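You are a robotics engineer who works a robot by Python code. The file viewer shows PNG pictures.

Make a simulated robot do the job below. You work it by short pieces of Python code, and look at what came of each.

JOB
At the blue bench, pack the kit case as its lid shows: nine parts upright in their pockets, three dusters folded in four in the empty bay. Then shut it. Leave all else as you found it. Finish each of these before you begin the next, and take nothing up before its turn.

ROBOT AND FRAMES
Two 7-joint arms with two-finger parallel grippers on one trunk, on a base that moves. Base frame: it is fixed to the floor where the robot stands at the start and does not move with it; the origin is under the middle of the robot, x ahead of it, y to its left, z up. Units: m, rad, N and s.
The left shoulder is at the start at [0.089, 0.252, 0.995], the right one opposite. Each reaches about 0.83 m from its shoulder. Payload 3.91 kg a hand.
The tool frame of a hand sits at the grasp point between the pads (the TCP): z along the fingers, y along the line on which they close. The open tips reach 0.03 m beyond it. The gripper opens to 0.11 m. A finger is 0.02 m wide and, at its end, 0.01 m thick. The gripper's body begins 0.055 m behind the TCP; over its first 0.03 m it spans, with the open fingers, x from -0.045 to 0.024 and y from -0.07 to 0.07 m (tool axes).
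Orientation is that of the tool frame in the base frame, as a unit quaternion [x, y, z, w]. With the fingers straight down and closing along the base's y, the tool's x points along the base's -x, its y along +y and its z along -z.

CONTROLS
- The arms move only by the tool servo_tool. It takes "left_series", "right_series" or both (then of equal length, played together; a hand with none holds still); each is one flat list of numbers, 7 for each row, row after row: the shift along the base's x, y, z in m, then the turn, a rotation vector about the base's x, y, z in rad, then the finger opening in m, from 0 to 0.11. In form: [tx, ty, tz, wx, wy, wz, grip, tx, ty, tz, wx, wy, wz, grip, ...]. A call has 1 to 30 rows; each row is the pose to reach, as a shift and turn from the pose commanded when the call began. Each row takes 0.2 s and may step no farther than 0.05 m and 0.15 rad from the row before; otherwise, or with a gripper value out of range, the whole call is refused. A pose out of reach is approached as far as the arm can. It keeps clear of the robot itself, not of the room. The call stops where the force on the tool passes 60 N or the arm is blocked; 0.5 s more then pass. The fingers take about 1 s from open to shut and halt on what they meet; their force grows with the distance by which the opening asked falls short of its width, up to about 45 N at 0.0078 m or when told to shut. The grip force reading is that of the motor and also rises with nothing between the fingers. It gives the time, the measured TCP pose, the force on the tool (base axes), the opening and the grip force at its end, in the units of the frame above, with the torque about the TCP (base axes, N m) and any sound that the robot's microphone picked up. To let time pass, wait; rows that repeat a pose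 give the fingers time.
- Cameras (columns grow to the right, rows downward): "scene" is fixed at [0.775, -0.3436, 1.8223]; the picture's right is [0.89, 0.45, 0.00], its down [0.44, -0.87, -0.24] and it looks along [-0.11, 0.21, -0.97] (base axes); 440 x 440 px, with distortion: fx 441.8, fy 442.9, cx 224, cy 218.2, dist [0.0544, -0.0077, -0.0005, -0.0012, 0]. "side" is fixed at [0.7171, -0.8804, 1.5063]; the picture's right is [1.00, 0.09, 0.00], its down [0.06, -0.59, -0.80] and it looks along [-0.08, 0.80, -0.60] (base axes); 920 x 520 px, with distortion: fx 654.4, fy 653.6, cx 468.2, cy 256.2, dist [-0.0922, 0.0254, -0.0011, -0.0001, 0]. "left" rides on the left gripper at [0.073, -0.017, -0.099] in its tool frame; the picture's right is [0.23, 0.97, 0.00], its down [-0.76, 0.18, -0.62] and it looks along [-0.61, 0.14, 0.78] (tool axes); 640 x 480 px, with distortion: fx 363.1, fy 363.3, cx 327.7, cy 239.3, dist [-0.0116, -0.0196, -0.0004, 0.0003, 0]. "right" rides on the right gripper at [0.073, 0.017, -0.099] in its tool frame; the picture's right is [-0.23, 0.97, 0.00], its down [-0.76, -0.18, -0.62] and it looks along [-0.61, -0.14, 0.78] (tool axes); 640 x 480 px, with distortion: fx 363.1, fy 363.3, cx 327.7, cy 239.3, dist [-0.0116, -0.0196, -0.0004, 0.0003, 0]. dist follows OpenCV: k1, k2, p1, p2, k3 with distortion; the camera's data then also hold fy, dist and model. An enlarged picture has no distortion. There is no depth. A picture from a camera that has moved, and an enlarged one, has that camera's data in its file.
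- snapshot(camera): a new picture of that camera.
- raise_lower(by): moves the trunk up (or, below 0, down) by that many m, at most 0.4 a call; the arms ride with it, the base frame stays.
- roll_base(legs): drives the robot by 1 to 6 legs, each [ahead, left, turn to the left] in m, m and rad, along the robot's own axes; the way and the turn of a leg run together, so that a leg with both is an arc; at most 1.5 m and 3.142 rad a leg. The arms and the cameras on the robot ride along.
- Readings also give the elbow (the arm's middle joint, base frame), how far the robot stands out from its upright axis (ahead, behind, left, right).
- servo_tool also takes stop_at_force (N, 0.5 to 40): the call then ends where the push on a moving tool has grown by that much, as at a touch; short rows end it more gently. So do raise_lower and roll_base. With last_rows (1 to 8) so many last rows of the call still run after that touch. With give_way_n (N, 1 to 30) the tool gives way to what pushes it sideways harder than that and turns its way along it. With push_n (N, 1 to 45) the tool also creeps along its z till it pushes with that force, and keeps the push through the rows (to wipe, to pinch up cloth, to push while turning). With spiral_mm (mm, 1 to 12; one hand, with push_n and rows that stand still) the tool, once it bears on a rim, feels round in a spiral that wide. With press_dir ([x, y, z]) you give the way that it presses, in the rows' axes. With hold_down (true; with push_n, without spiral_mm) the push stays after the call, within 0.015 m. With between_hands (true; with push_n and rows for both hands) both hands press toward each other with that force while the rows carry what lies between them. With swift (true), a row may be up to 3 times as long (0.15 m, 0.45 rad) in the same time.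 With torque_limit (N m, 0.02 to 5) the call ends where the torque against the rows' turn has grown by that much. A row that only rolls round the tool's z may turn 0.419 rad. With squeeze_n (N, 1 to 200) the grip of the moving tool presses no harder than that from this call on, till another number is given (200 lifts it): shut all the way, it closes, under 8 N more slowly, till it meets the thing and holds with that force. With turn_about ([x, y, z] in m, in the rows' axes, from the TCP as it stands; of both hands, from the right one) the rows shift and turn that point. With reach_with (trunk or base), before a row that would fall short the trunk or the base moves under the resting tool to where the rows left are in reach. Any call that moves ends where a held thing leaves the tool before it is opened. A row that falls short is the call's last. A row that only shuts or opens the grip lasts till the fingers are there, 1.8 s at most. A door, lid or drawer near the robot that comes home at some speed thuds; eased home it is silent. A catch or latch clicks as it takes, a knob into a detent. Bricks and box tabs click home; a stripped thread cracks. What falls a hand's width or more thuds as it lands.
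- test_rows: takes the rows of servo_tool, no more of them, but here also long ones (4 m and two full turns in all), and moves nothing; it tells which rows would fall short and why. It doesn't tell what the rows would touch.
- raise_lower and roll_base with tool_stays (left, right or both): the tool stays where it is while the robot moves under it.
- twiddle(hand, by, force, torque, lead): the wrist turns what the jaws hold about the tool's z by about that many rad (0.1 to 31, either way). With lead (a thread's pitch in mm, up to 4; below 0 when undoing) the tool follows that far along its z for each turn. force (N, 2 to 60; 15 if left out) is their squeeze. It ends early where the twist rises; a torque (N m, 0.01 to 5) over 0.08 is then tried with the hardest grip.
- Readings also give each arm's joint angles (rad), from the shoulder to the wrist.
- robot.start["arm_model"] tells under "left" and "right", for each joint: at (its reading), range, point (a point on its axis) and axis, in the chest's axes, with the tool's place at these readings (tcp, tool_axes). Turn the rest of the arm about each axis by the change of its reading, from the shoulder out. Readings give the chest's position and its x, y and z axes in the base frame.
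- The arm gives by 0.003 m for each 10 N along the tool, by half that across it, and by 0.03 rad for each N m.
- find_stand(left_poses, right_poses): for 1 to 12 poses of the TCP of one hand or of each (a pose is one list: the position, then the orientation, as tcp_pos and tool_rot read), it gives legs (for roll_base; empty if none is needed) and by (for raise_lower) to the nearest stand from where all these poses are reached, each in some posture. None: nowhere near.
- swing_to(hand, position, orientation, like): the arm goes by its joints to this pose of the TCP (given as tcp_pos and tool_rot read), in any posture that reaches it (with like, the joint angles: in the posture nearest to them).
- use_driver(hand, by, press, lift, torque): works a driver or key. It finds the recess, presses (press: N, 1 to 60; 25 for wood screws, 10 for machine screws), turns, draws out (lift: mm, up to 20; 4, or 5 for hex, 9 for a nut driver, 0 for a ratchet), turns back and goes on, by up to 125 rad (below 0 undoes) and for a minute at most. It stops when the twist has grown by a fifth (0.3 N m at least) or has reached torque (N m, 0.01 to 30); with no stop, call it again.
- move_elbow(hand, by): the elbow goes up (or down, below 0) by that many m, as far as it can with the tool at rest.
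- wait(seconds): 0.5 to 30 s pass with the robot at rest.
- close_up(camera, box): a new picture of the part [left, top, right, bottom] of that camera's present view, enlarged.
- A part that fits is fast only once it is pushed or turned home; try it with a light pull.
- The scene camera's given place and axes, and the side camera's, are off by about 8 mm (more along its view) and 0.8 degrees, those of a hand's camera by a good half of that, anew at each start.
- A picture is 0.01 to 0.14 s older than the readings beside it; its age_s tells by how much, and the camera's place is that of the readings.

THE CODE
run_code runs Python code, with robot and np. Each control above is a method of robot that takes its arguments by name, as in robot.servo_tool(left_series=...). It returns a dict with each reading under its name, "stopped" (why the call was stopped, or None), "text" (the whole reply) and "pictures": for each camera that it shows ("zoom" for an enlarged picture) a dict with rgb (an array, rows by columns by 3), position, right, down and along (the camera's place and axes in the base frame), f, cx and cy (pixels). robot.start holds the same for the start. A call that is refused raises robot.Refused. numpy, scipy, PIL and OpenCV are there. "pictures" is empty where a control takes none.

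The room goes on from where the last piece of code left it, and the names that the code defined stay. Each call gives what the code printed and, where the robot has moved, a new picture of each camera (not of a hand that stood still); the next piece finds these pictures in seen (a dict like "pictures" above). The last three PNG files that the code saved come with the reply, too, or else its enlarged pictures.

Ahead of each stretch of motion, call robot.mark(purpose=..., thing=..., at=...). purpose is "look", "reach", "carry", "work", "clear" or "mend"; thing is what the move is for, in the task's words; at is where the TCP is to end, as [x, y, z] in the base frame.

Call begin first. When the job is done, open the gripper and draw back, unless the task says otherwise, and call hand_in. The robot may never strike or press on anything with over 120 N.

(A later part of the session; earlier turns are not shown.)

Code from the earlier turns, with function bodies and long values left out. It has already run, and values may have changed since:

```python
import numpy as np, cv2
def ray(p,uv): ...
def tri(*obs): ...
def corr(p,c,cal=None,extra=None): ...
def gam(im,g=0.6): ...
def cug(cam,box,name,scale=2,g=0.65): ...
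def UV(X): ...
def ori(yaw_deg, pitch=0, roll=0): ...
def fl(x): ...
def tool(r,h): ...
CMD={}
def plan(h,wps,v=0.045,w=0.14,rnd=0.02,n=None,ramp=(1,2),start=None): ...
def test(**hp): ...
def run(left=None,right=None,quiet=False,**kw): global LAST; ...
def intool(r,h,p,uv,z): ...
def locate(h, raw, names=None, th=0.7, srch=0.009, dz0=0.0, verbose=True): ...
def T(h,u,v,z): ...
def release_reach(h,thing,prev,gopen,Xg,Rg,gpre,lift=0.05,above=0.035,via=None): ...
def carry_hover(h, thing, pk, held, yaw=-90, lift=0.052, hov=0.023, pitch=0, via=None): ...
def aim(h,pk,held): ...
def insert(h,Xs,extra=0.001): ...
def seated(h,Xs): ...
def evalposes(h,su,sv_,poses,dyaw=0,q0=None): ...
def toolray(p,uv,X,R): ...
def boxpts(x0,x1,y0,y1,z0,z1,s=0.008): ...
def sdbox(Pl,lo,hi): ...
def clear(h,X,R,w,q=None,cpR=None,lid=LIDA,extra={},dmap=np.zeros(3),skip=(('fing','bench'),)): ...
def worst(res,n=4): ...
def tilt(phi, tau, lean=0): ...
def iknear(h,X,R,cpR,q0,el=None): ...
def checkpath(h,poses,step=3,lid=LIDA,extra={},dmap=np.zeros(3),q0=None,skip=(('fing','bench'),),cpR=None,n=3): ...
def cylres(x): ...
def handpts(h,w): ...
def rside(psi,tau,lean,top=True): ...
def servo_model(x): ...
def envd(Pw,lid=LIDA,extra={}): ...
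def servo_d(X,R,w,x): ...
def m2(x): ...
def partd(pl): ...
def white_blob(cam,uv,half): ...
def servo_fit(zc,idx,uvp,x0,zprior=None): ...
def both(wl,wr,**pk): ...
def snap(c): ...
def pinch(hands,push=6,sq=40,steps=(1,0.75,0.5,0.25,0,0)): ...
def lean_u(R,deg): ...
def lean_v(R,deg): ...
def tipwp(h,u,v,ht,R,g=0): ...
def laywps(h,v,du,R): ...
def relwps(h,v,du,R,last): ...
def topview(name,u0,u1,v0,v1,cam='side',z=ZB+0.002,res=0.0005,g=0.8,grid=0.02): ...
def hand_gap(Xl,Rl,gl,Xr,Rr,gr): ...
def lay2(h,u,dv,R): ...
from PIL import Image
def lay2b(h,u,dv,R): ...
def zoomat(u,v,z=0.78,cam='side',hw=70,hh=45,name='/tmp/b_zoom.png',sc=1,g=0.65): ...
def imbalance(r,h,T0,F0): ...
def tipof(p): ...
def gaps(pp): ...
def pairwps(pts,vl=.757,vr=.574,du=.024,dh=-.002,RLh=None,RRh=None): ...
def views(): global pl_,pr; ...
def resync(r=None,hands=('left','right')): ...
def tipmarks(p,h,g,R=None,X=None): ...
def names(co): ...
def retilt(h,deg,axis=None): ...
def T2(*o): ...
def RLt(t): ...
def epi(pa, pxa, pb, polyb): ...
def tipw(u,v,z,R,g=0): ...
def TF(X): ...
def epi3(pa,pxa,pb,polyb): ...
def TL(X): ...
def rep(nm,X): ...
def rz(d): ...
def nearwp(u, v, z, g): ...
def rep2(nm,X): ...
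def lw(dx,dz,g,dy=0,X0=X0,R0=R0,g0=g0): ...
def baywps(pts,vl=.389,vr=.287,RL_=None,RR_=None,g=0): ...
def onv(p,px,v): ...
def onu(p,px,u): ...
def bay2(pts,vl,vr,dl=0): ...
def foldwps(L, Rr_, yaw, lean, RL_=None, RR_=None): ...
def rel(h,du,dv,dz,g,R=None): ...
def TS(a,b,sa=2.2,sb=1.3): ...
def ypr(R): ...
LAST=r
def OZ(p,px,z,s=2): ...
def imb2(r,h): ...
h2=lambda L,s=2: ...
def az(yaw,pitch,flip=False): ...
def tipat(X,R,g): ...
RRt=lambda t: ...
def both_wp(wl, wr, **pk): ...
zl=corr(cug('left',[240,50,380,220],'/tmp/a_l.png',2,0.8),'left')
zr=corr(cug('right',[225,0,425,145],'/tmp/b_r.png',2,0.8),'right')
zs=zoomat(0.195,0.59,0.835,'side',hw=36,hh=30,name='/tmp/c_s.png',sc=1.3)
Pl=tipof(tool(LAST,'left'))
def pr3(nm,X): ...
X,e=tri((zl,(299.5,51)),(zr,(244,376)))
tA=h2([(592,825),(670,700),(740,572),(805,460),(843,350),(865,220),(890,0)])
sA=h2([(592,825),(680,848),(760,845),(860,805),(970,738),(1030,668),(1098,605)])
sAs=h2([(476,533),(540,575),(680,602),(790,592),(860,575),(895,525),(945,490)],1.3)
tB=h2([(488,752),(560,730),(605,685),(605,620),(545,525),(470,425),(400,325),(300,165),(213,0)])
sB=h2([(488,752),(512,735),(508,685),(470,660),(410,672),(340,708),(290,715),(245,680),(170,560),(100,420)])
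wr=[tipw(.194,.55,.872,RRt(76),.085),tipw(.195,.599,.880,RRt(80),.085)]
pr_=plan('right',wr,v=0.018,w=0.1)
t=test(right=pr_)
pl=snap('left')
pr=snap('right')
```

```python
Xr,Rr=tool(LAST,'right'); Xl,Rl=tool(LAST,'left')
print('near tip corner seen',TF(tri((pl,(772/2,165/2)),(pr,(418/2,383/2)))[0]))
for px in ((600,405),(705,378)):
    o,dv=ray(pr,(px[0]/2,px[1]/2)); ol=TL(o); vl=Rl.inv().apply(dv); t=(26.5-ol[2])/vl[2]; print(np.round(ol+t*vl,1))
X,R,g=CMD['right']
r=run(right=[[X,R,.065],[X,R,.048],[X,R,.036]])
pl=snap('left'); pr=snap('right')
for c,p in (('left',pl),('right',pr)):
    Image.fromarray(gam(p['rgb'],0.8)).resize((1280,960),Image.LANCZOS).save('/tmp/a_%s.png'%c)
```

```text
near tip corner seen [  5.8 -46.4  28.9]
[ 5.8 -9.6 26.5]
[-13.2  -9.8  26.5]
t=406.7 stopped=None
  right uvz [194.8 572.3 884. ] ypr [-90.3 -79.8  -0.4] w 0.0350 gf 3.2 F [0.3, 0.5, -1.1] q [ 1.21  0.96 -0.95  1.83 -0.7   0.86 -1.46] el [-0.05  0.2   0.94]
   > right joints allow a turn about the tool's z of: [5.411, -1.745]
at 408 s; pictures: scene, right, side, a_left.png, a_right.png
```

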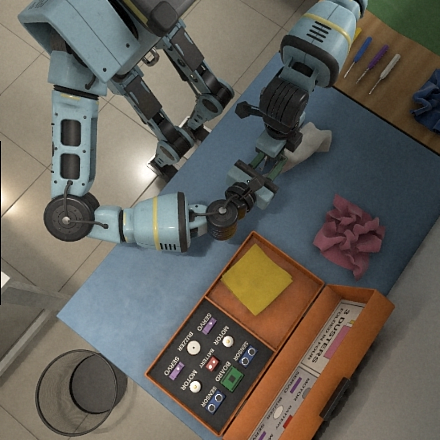

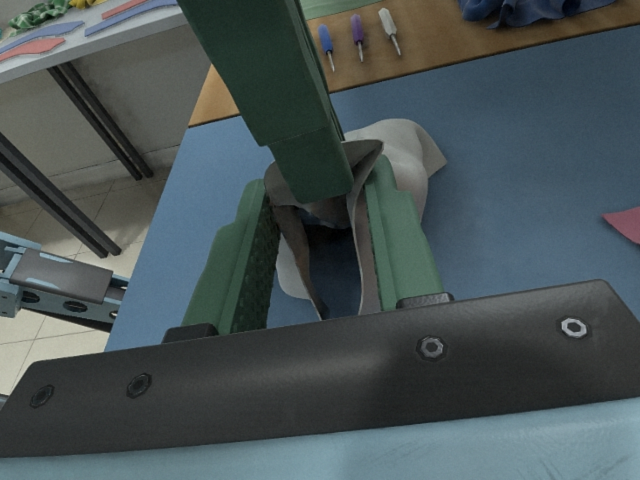

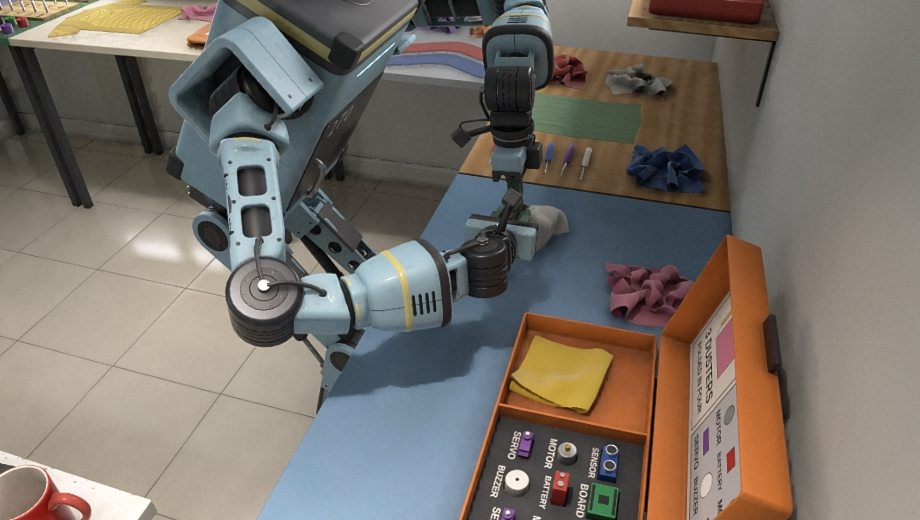

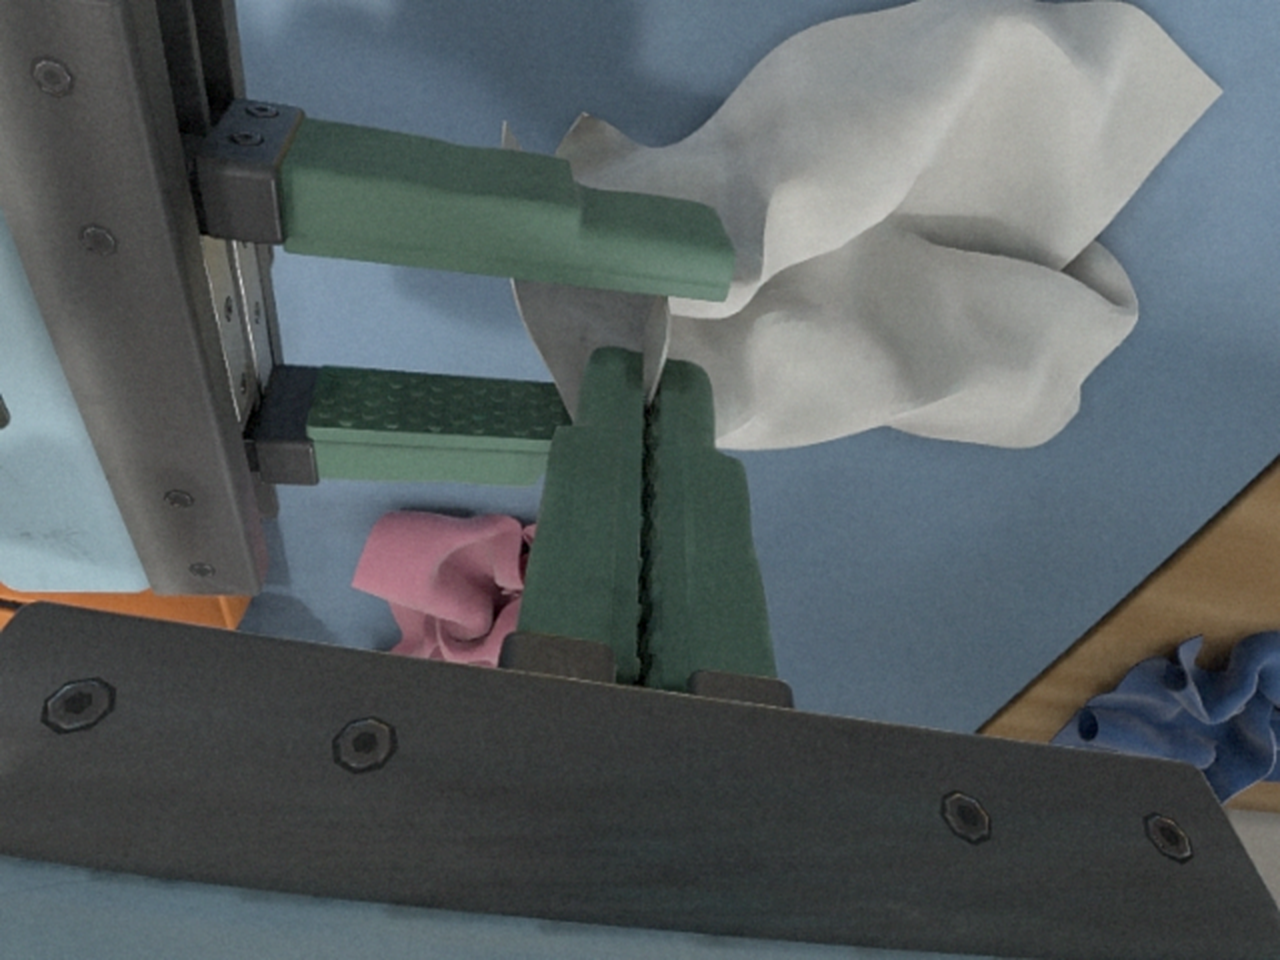

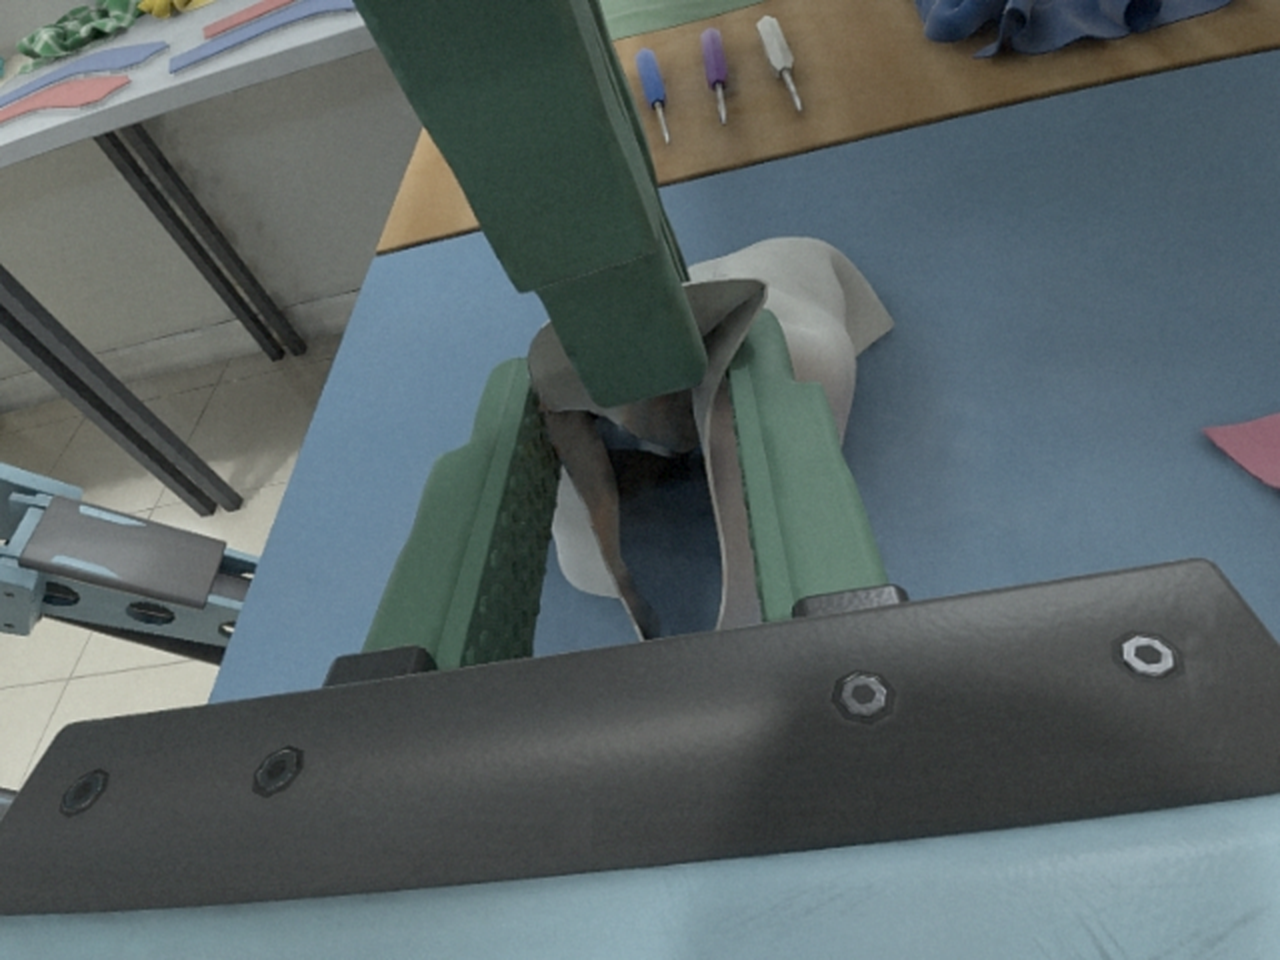

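```python
zl=corr(cug('left',[230,40,400,220],'/tmp/a_l.png',2,0.8),'left')
zr=corr(cug('right',[240,130,410,330],'/tmp/b_r.png',2,0.6),'right')
zsc=zoomat(0.195,0.585,0.85,'scene',hw=24,hh=24,name='/tmp/c_s.png',sc=2)
```

```text
at 408 s; pictures: a_l.png, b_r.png, c_s.png
```

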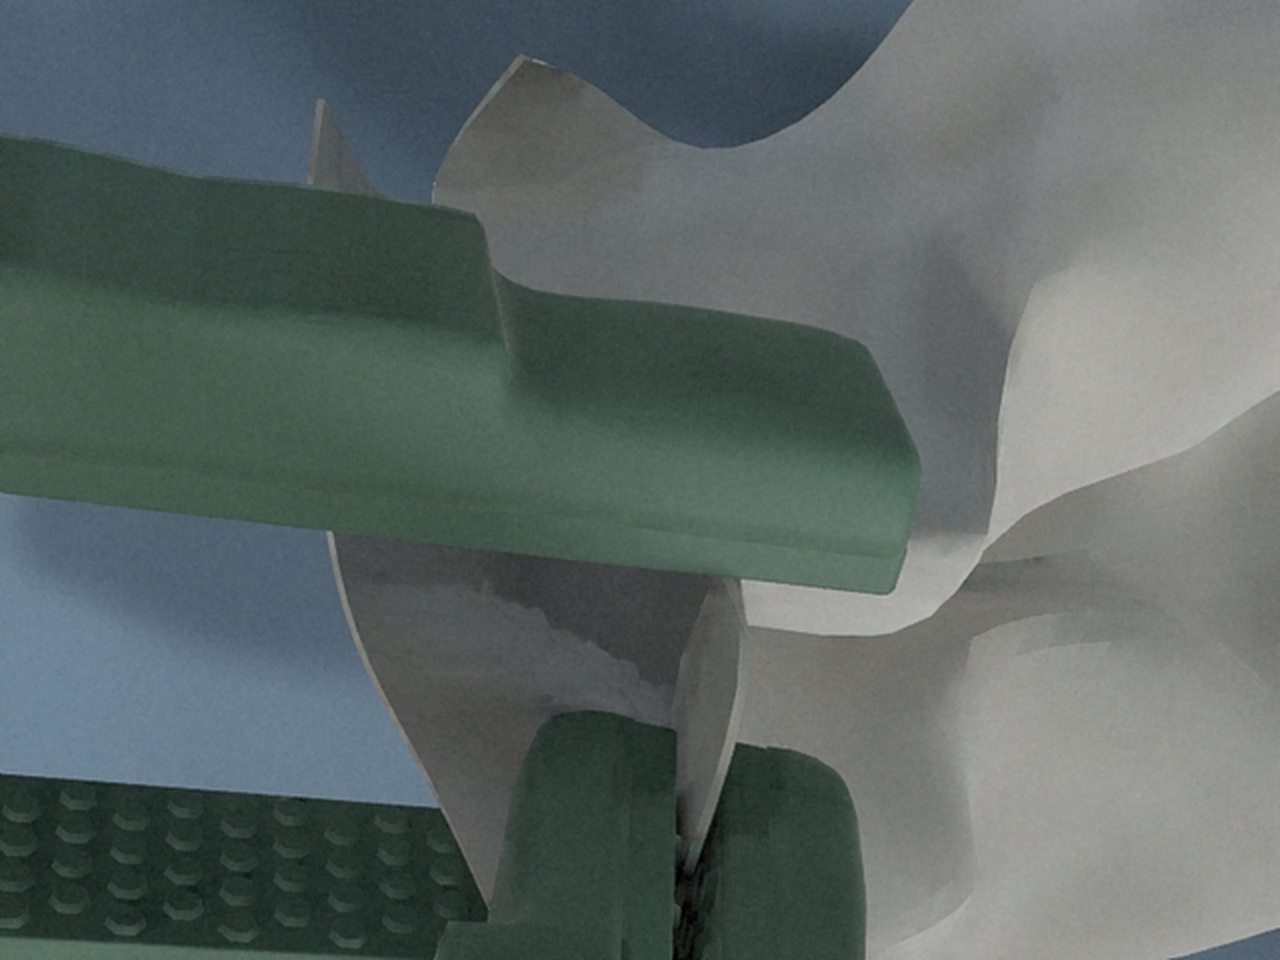

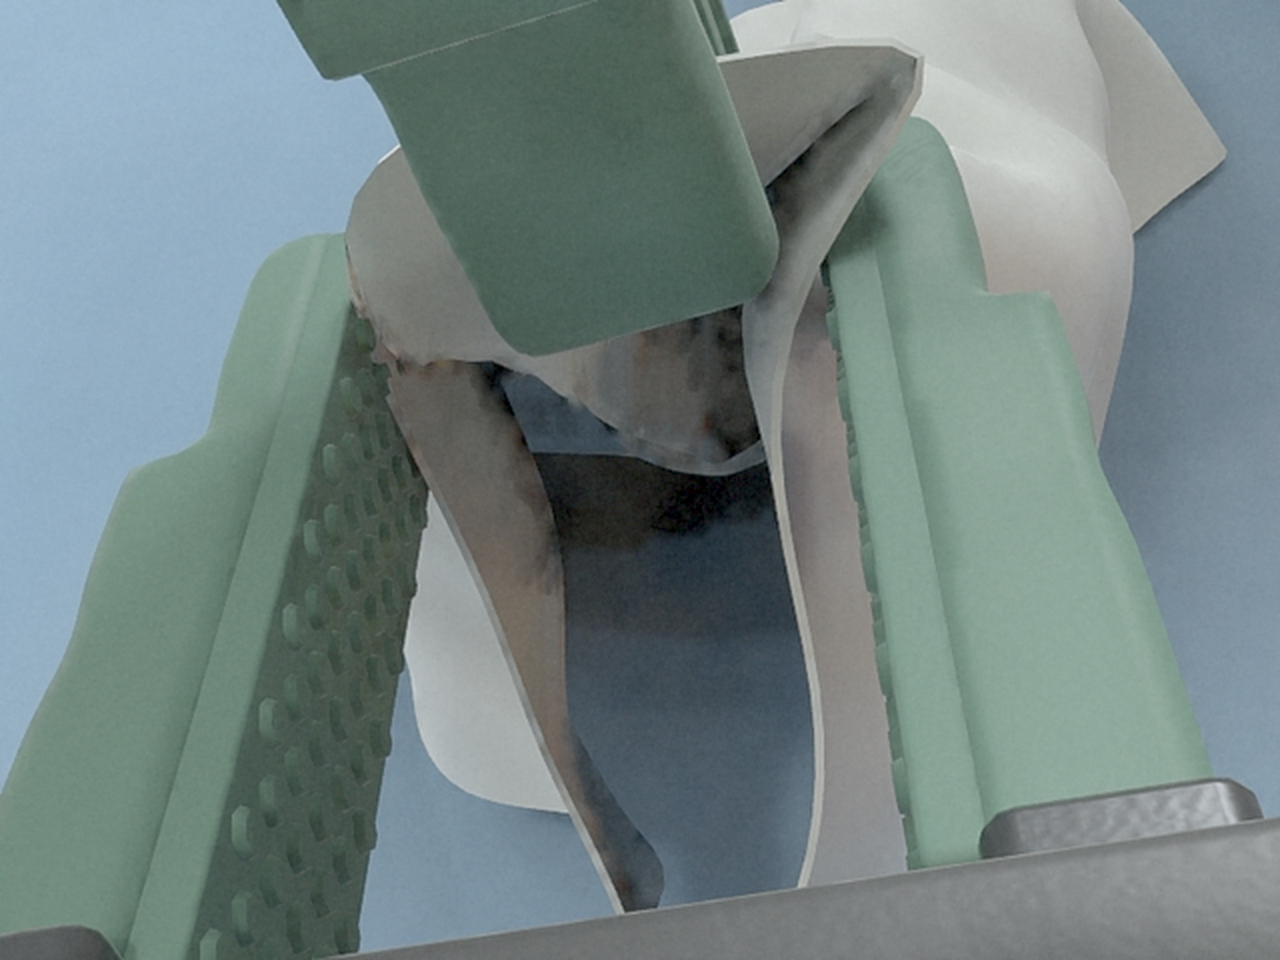

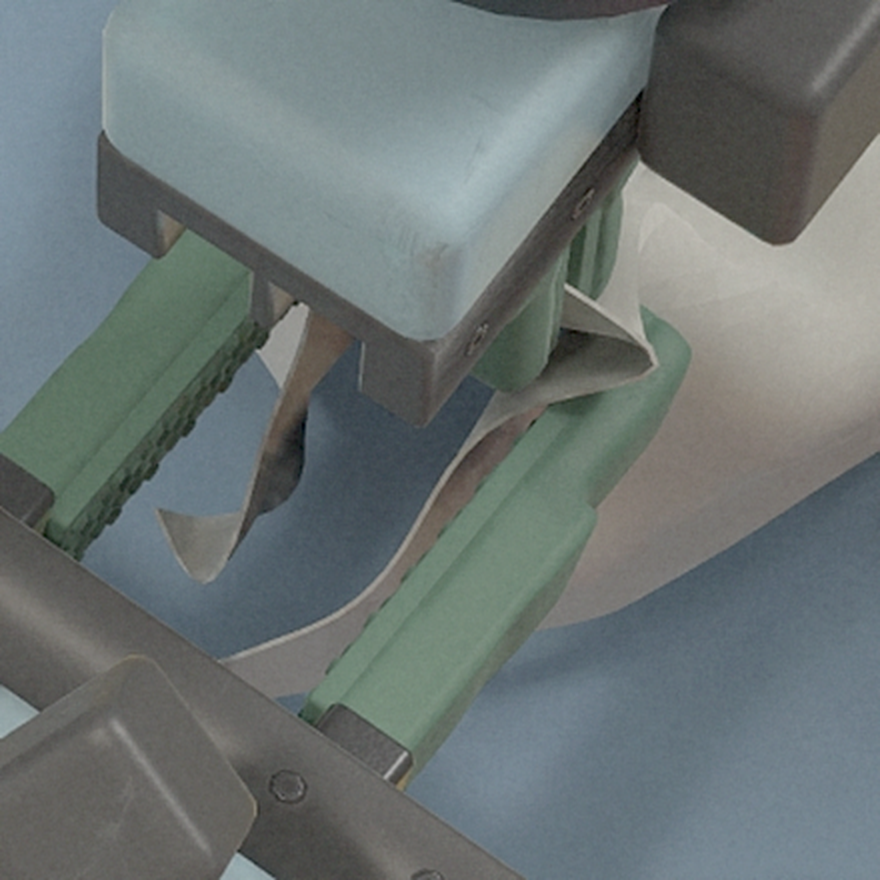

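```python
X,e=tri((zl,(261,28.5)),(zsc,(78.5,254))); pr3('B corner',X); print(e)
X,e=tri((zl,(217,97)),(zsc,(207/2,583/2))); pr3('B knuckle',X); print(e)
eB=h2([(157,508),(207,583),(235,548),(258,470),(280,395),(303,335),(312,300)])
for p in h2([(620,910),(580,835),(540,740),(490,600),(430,480),(390,380)]): pr3('B edge',epi3(zr,p,zsc,eB))
eA=h2([(150,685),(225,660),(300,635),(350,607),(400,550),(440,480),(480,430),(530,402),(600,388),(657,362)])
for p in h2([(803,885),(818,750),(805,620),(780,500),(778,400),(800,315),(860,200),(918,80)]): pr3('A edge',epi3(zr,p,zsc,eA))
for p in h2([(322,100),(312,180),(331,535),(365,660),(430,780)]): pr3('A edge L',epi3(zl,p,zsc,eA))
print(np.round(UV(tipof((Xr,Rr)))*1000))
```

```text
B corner [166. 567. 817.] 81
[0.0001, 0.0001]
B knuckle [178. 561. 821.] 76
[0.0, 0.0]
B edge [143. 658. 668.] 238
B edge [156. 626. 748.] 151
B edge [166. 603. 807.] 88
B edge [176. 583. 857.] 38
B edge [181. 570. 886.] 25
B edge [184. 564. 902.] 31
A edge [165. 732. 536.] 382
A edge [188. 675. 687.] 219
A edge [199. 627. 791.] 104
A edge [203. 602. 843.] 48
A edge [206. 593. 866.] 26
A edge [209. 591. 877.] 19
A edge [215. 597. 882.] 22
A edge [219. 589. 899.] 26
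A edge L [178. 549. 807.] 93
A edge L [181. 549. 816.] 85
A edge L [198. 558. 850.] 51
A edge L [202. 563. 864.] 38
A edge L [202. 571. 878.] 24
[195. 598. 879.]
at 408 s; pictures: none, as the robot has not moved
```

```python
wl=[tipw(.195,.590,.897,ori(0,5)),tipw(.195,.590,.907,ori(0,5)),tipw(.195,.590,.917,ori(0,5))]
wr=[tipw(.194,.598,.870,RRt(80),.030),tipw(.191,.591,.866,RRt(81),.013),tipw(.188,.581,.860,RRt(82),.010)]
pp=both_wp(wl,wr,v=0.006,sm=0.5)
g_=gaps(pp); print(len(pp['left']),g_,[round(p[2]*1000) for p in pp['right']]); t=test(**pp); assert 'every row' in t
r=run(**pp)
Pl=tipof(tool(LAST,'left')); Xr,Rr=tool(LAST,'right')
zl=corr(cug('left',[190,20,400,220],'/tmp/a_l.png',2,0.8),'left')
zr=corr(cug('right',[220,80,410,310],'/tmp/b_r.png',2,0.6),'right')
zsc=zoomat(0.19,0.575,0.86,'scene',hw=24,hh=24,name='/tmp/c_s.png',sc=2)
```

```text
7 [(7, 18), (12, 26), (20, 33), (28, 41), (36, 48), (42, 54), (45, 58)] [34, 31, 22, 13, 12, 11, 10]
t=409.9 stopped=None
  left uvz [192.8 589.7 942.2] ypr [-0.2  5.1  0. ] w 0.0018 gf 45.3 F [0.4, -0.5, -0.9] q [ 2.34 -0.14 -1.74  1.39 -1.38  1.42 -1.64] el [0.12 0.89 1.17]
  right uvz [188.1 554.1 863.2] ypr [-89.3 -82.    0.5] w 0.0091 gf 0.2 F [-0.5, 0.4, -0.6] q [ 1.12  0.97 -0.9   1.79 -0.63  0.92 -1.58] el [-0.07  0.2   0.93]
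   > left joints allow a turn about the tool's z of: [1.222, -2.443] | right joints allow a turn about the tool's z of: [5.585, -1.745]
at 410 s; pictures: scene, right, left, side, a_l.png, b_r.png, c_s.png
```

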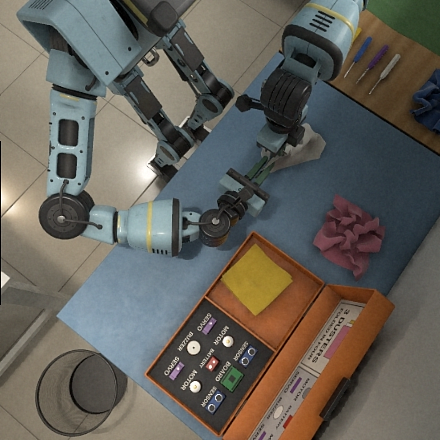

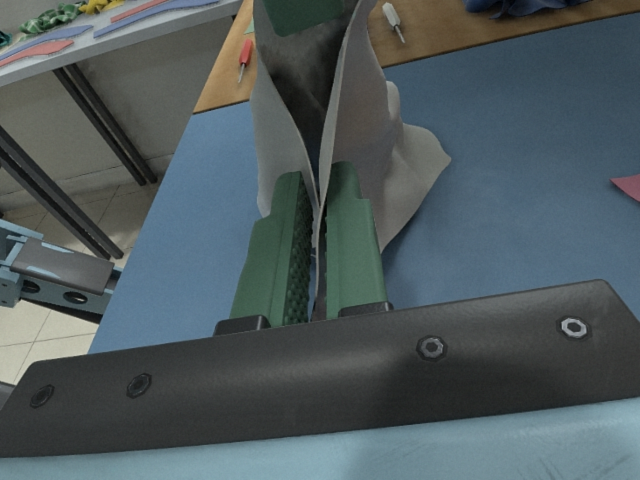

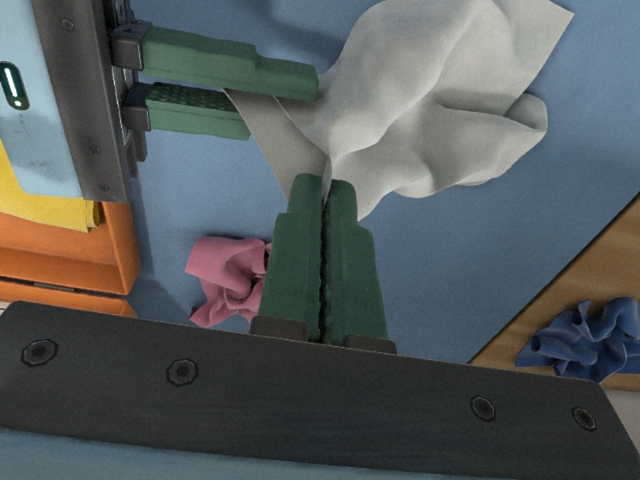

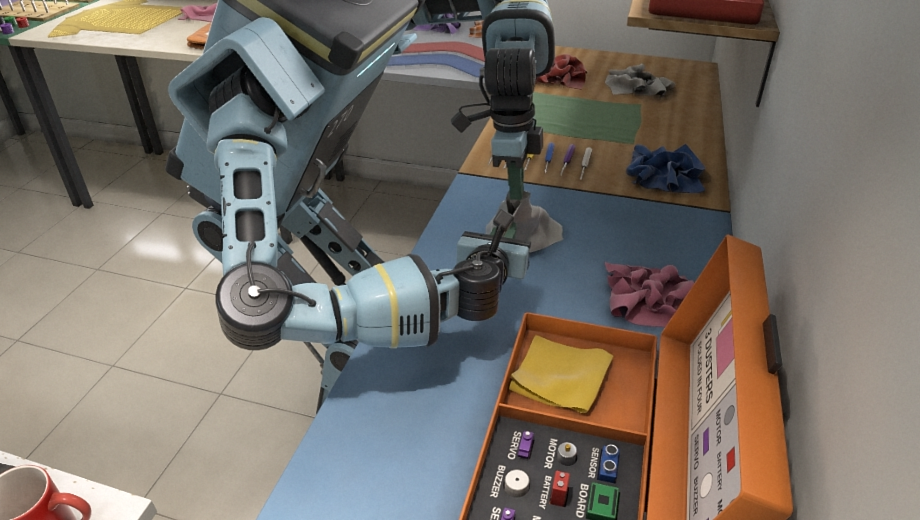

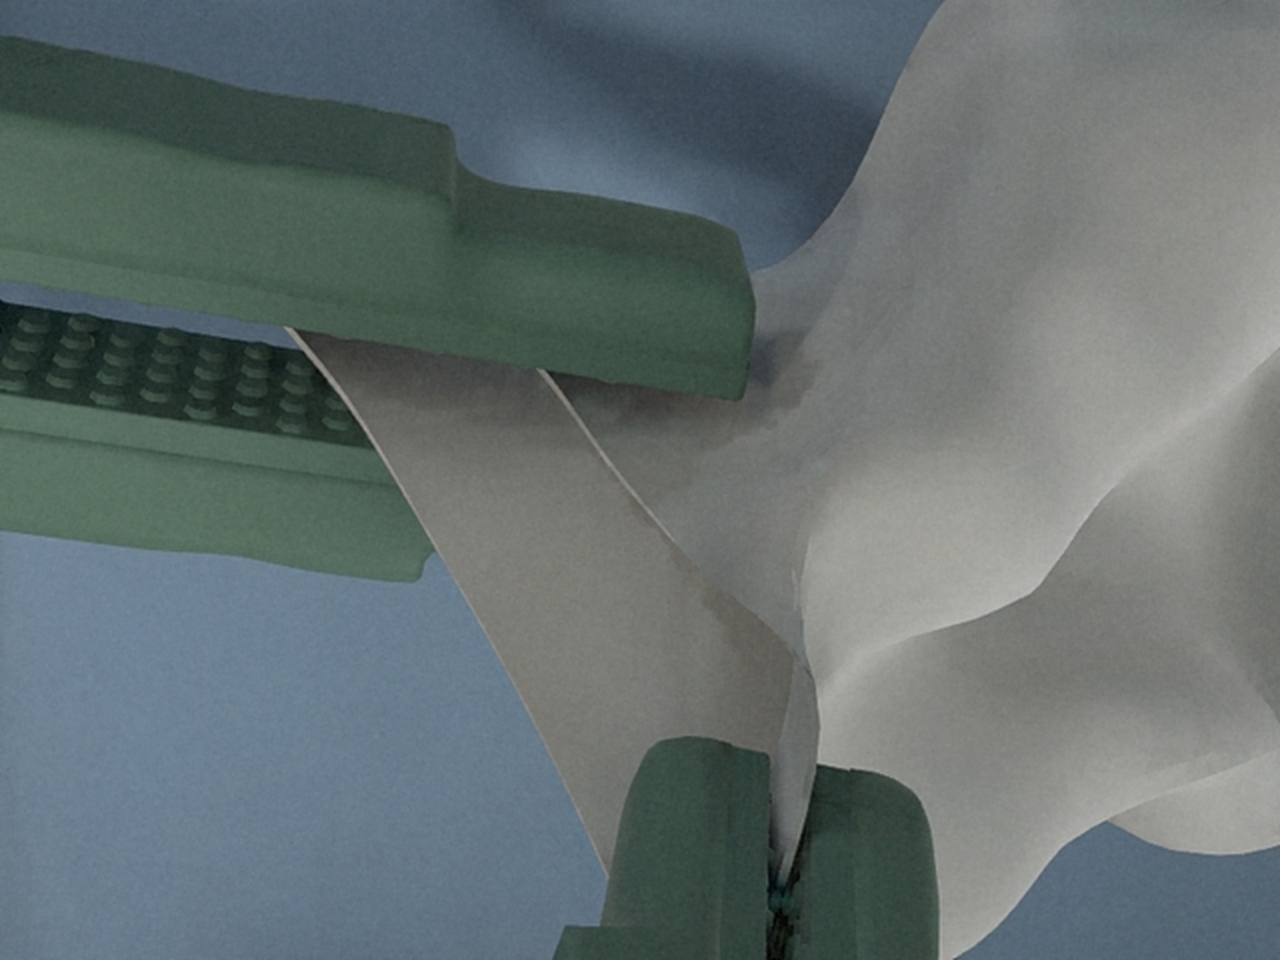

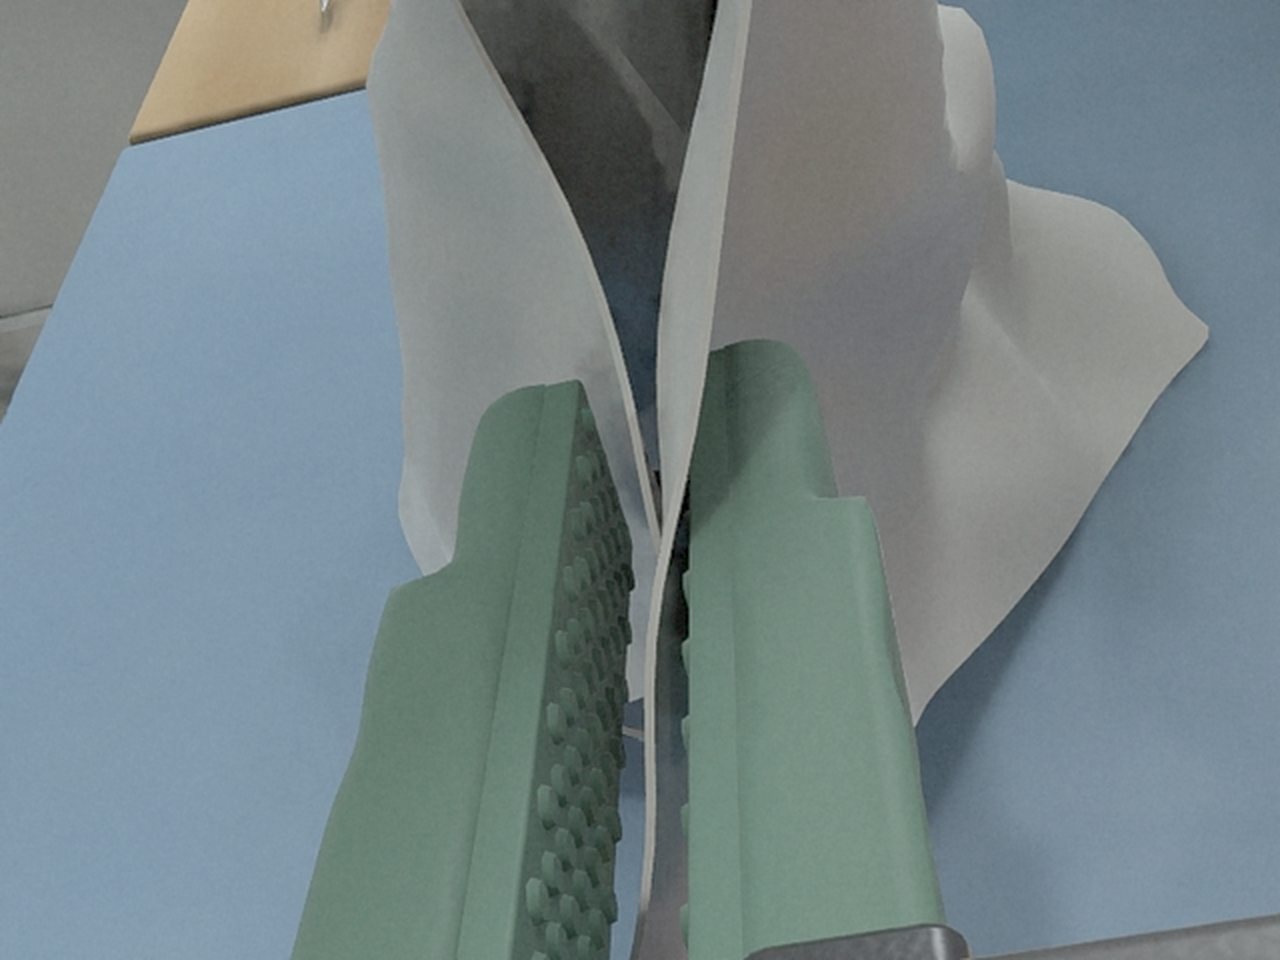

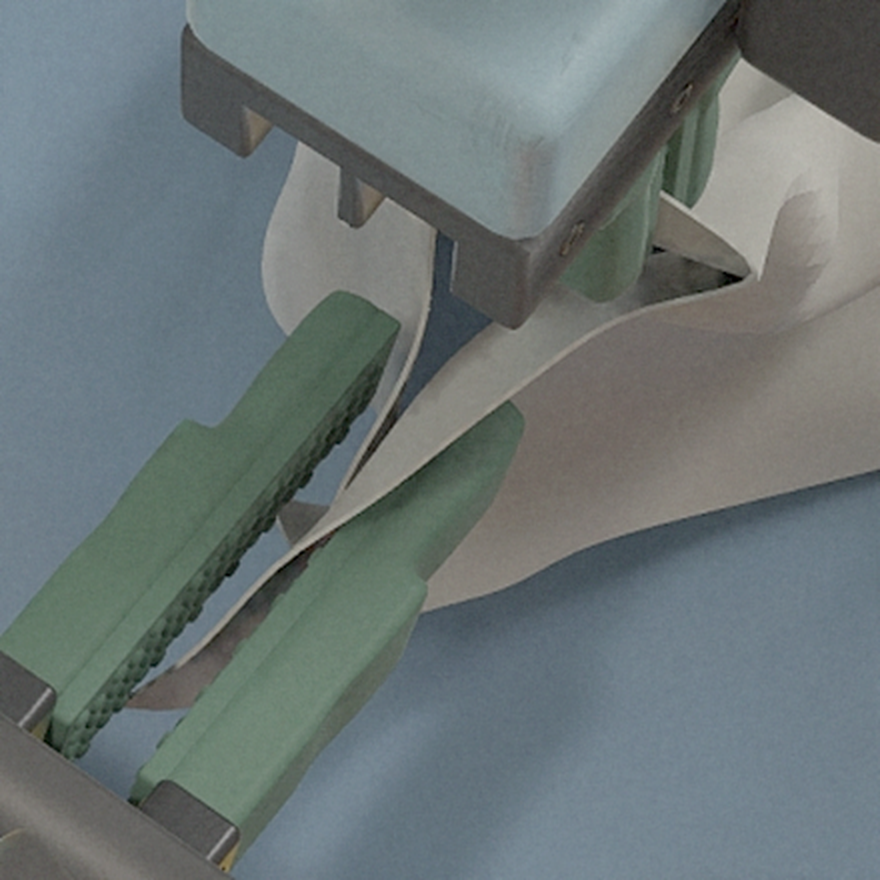

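```python
pl_=plan('left',[tipw(.195,.590,.917,ori(12,-12))],w=0.09)
print([int(1000*hand_gap(*p,*CMD['right'])[0]) for p in pl_]); t=test(left=pl_); assert 'every row' in t
r=run(left=pl_)
Pl=tipof(tool(LAST,'left')); Xr,Rr=tool(LAST,'right')
zl=corr(cug('left',[150,0,400,220],'/tmp/a_l.png',2,0.8),'left')
zr=corr(cug('right',[220,80,410,310],'/tmp/b_r.png',2,0.6),'right')
zsc=zoomat(0.19,0.575,0.86,'scene',hw=24,hh=24,name='/tmp/c_s.png',sc=2)
```

```text
[45, 46, 45, 45, 44, 44]
t=411.5 stopped=None
  left uvz [200.3 590.9 941.7] ypr [ 12.  -12.2  -0.2] w 0.0018 gf 45.1 F [-0.1, -0.3, -0.5] q [ 2.24 -0.15 -1.67  1.15 -1.18  1.54 -1.65] el [0.13 0.89 1.14]
   > left joints allow a turn about the tool's z of: [1.396, -2.094]
at 412 s; pictures: scene, left, side, a_l.png, b_r.png, c_s.png
```

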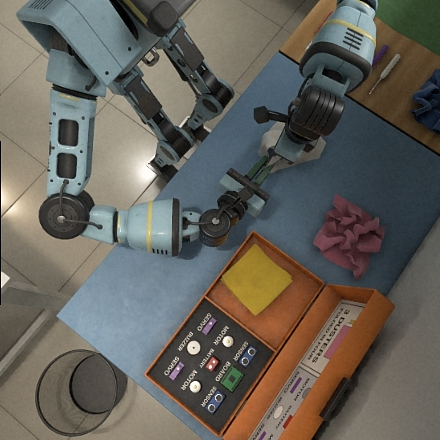

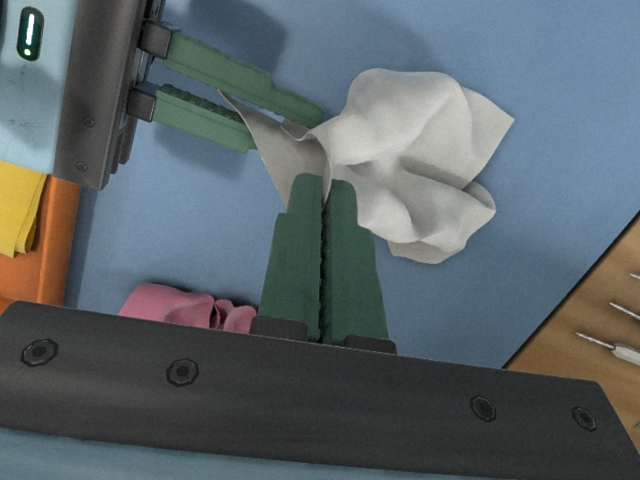

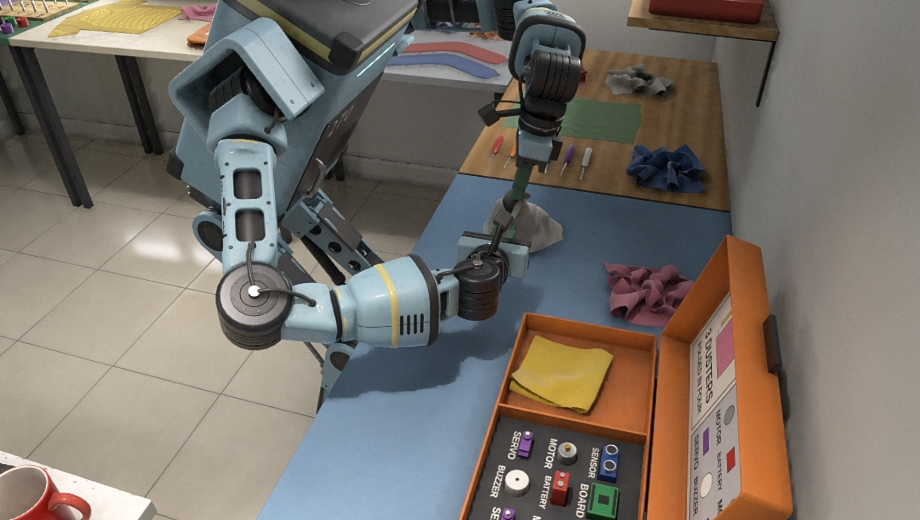

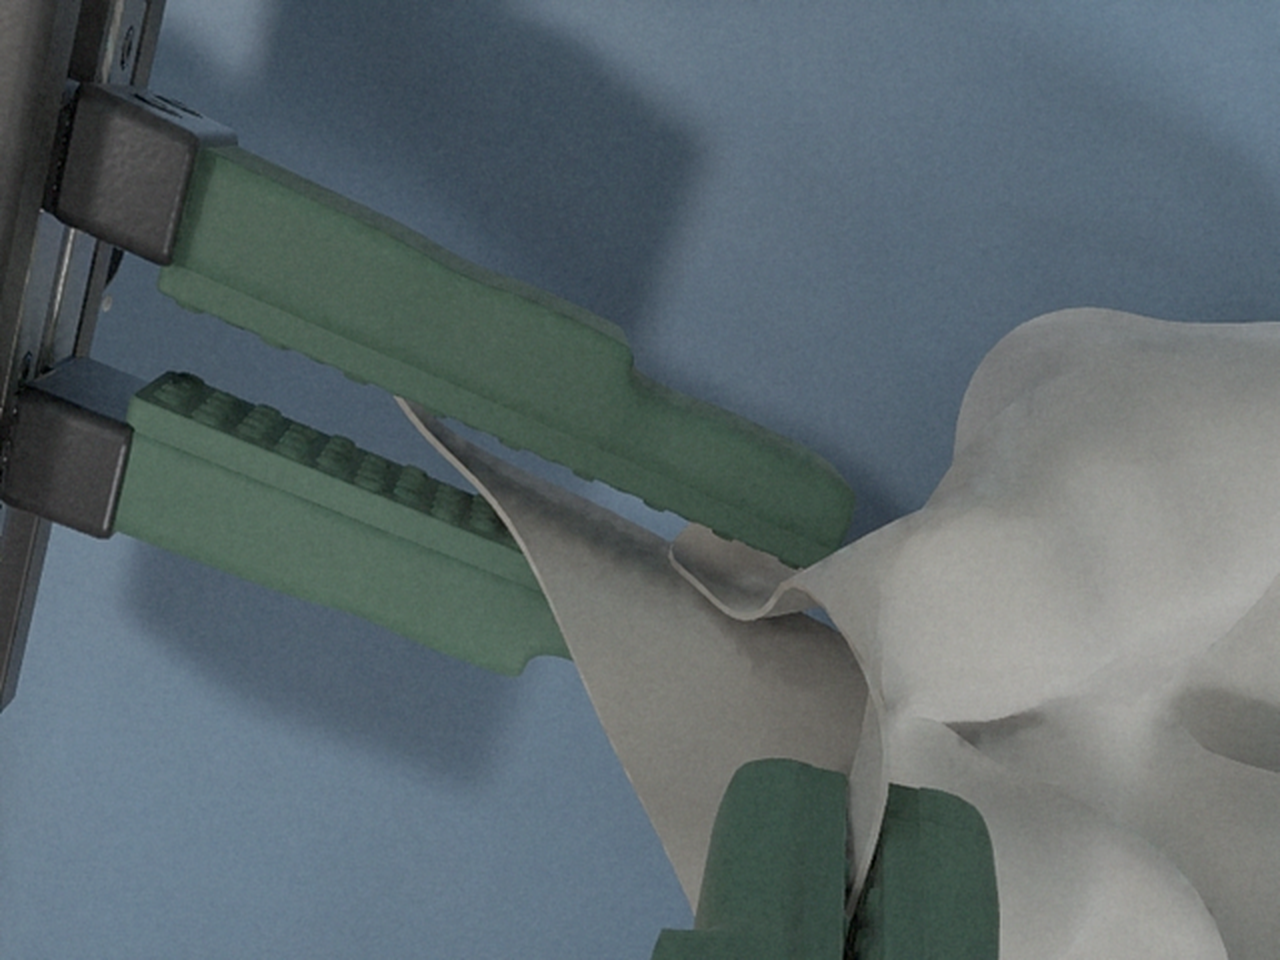

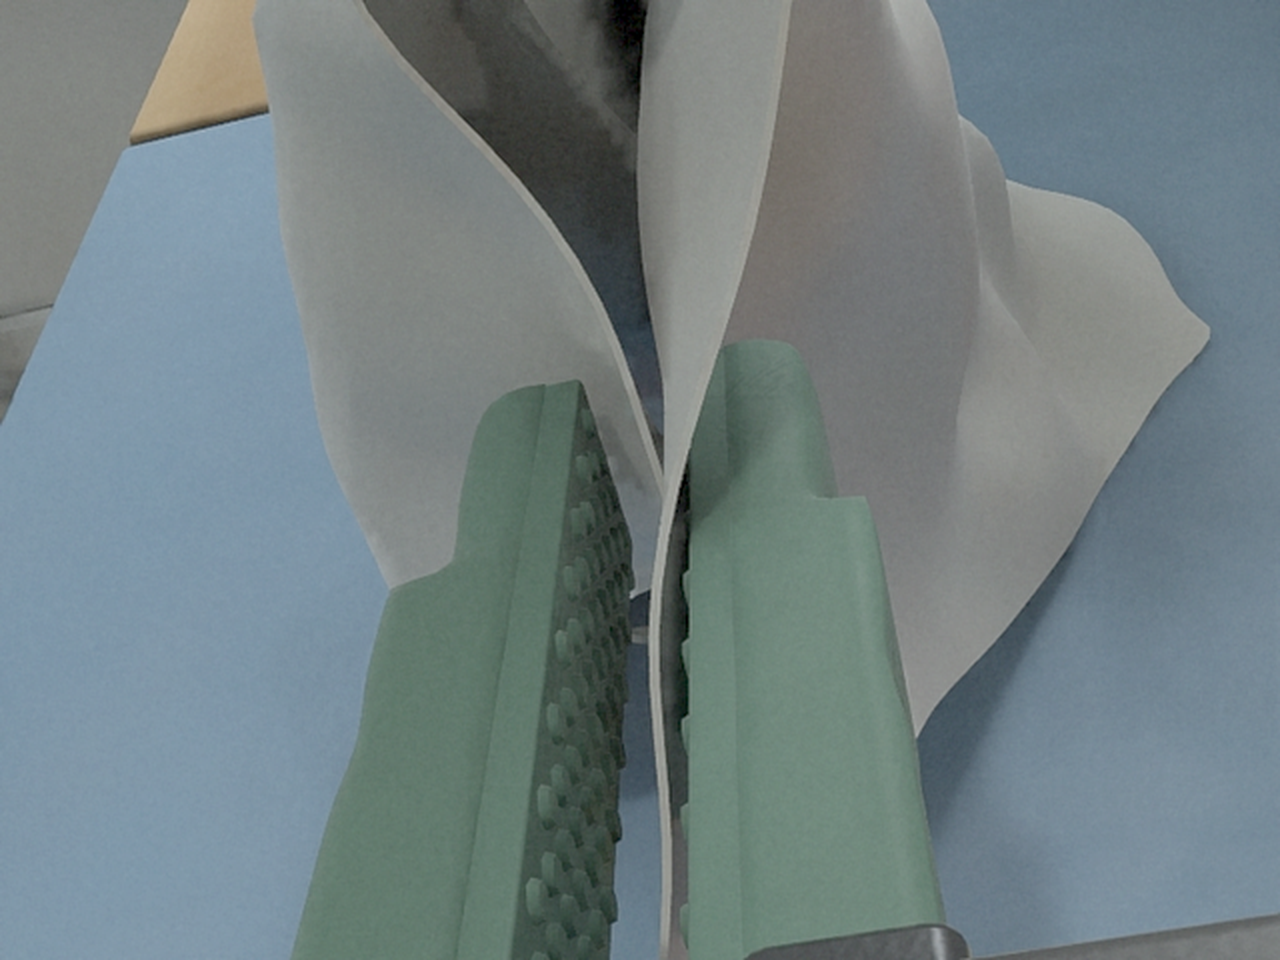

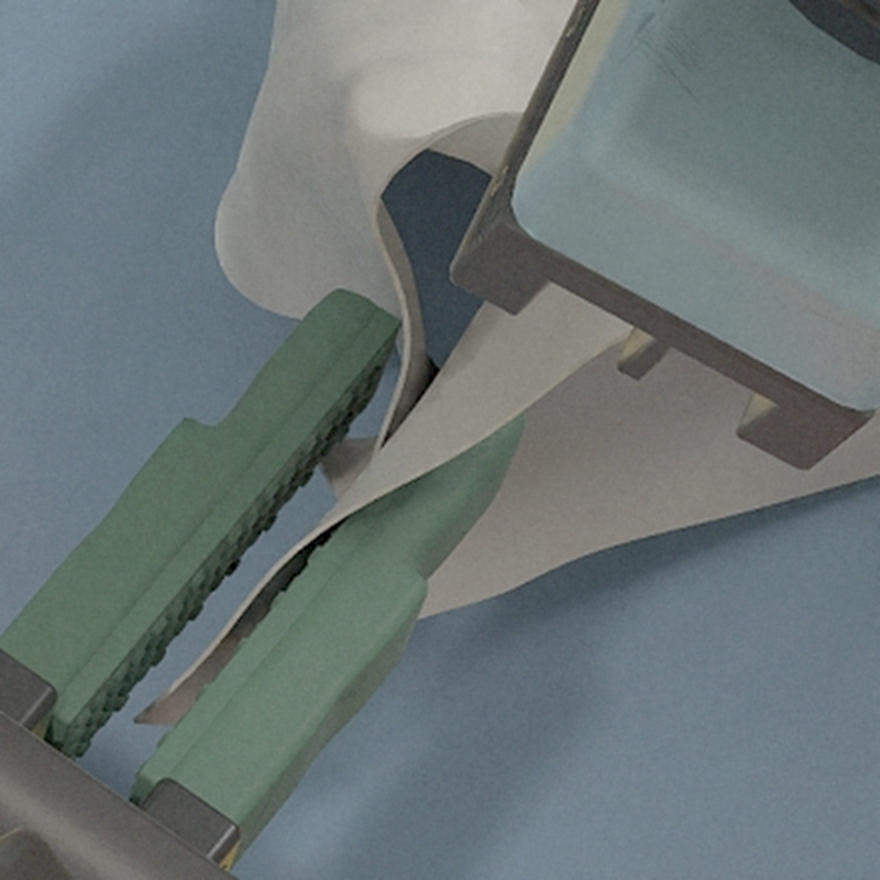

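```python
pp=both_wp([tipw(.197,.590,.917,ori(0,18))],[tipw(.180,.587,.860,RRt(82),.010)],v=0.006,w=0.09)
g_=gaps(pp); print(len(pp['left']),g_); t=test(**pp); assert 'every row' in t
r=run(**pp)
Pl=tipof(tool(LAST,'left')); Xr,Rr=tool(LAST,'right')
zl=corr(cug('left',[150,0,400,220],'/tmp/a_l.png',2,0.8),'left')
zr=corr(cug('right',[220,80,410,310],'/tmp/b_r.png',2,0.6),'right')
zsc=zoomat(0.19,0.575,0.86,'scene',hw=24,hh=24,name='/tmp/c_s.png',sc=2)
```

```text
8 [(45, 58), (46, 58), (46, 58), (45, 58), (44, 58), (43, 59), (42, 59), (42, 59)]
t=413.9 stopped=None
  left uvz [189.  589.7 941.7] ypr [ 0.1 17.9  0.2] w 0.0018 gf 44.9 F [0.7, -0.6, -0.3] q [ 2.42 -0.14 -1.81  1.55 -1.55  1.34 -1.44] el [0.12 0.89 1.19]
  right uvz [180.  560.  863.3] ypr [-89.7 -81.9   0.2] w 0.0091 gf 0.0 F [-0.5, -0.1, 0.0] q [ 1.1   0.98 -0.91  1.82 -0.64  0.89 -1.58] el [-0.07  0.2   0.93]
   > left joints allow a turn about the tool's z of: [1.571, -4.363] | right joints allow a turn about the tool's z of: [5.585, -1.745]
at 414 s; pictures: scene, right, left, side, a_l.png, b_r.png, c_s.png
```

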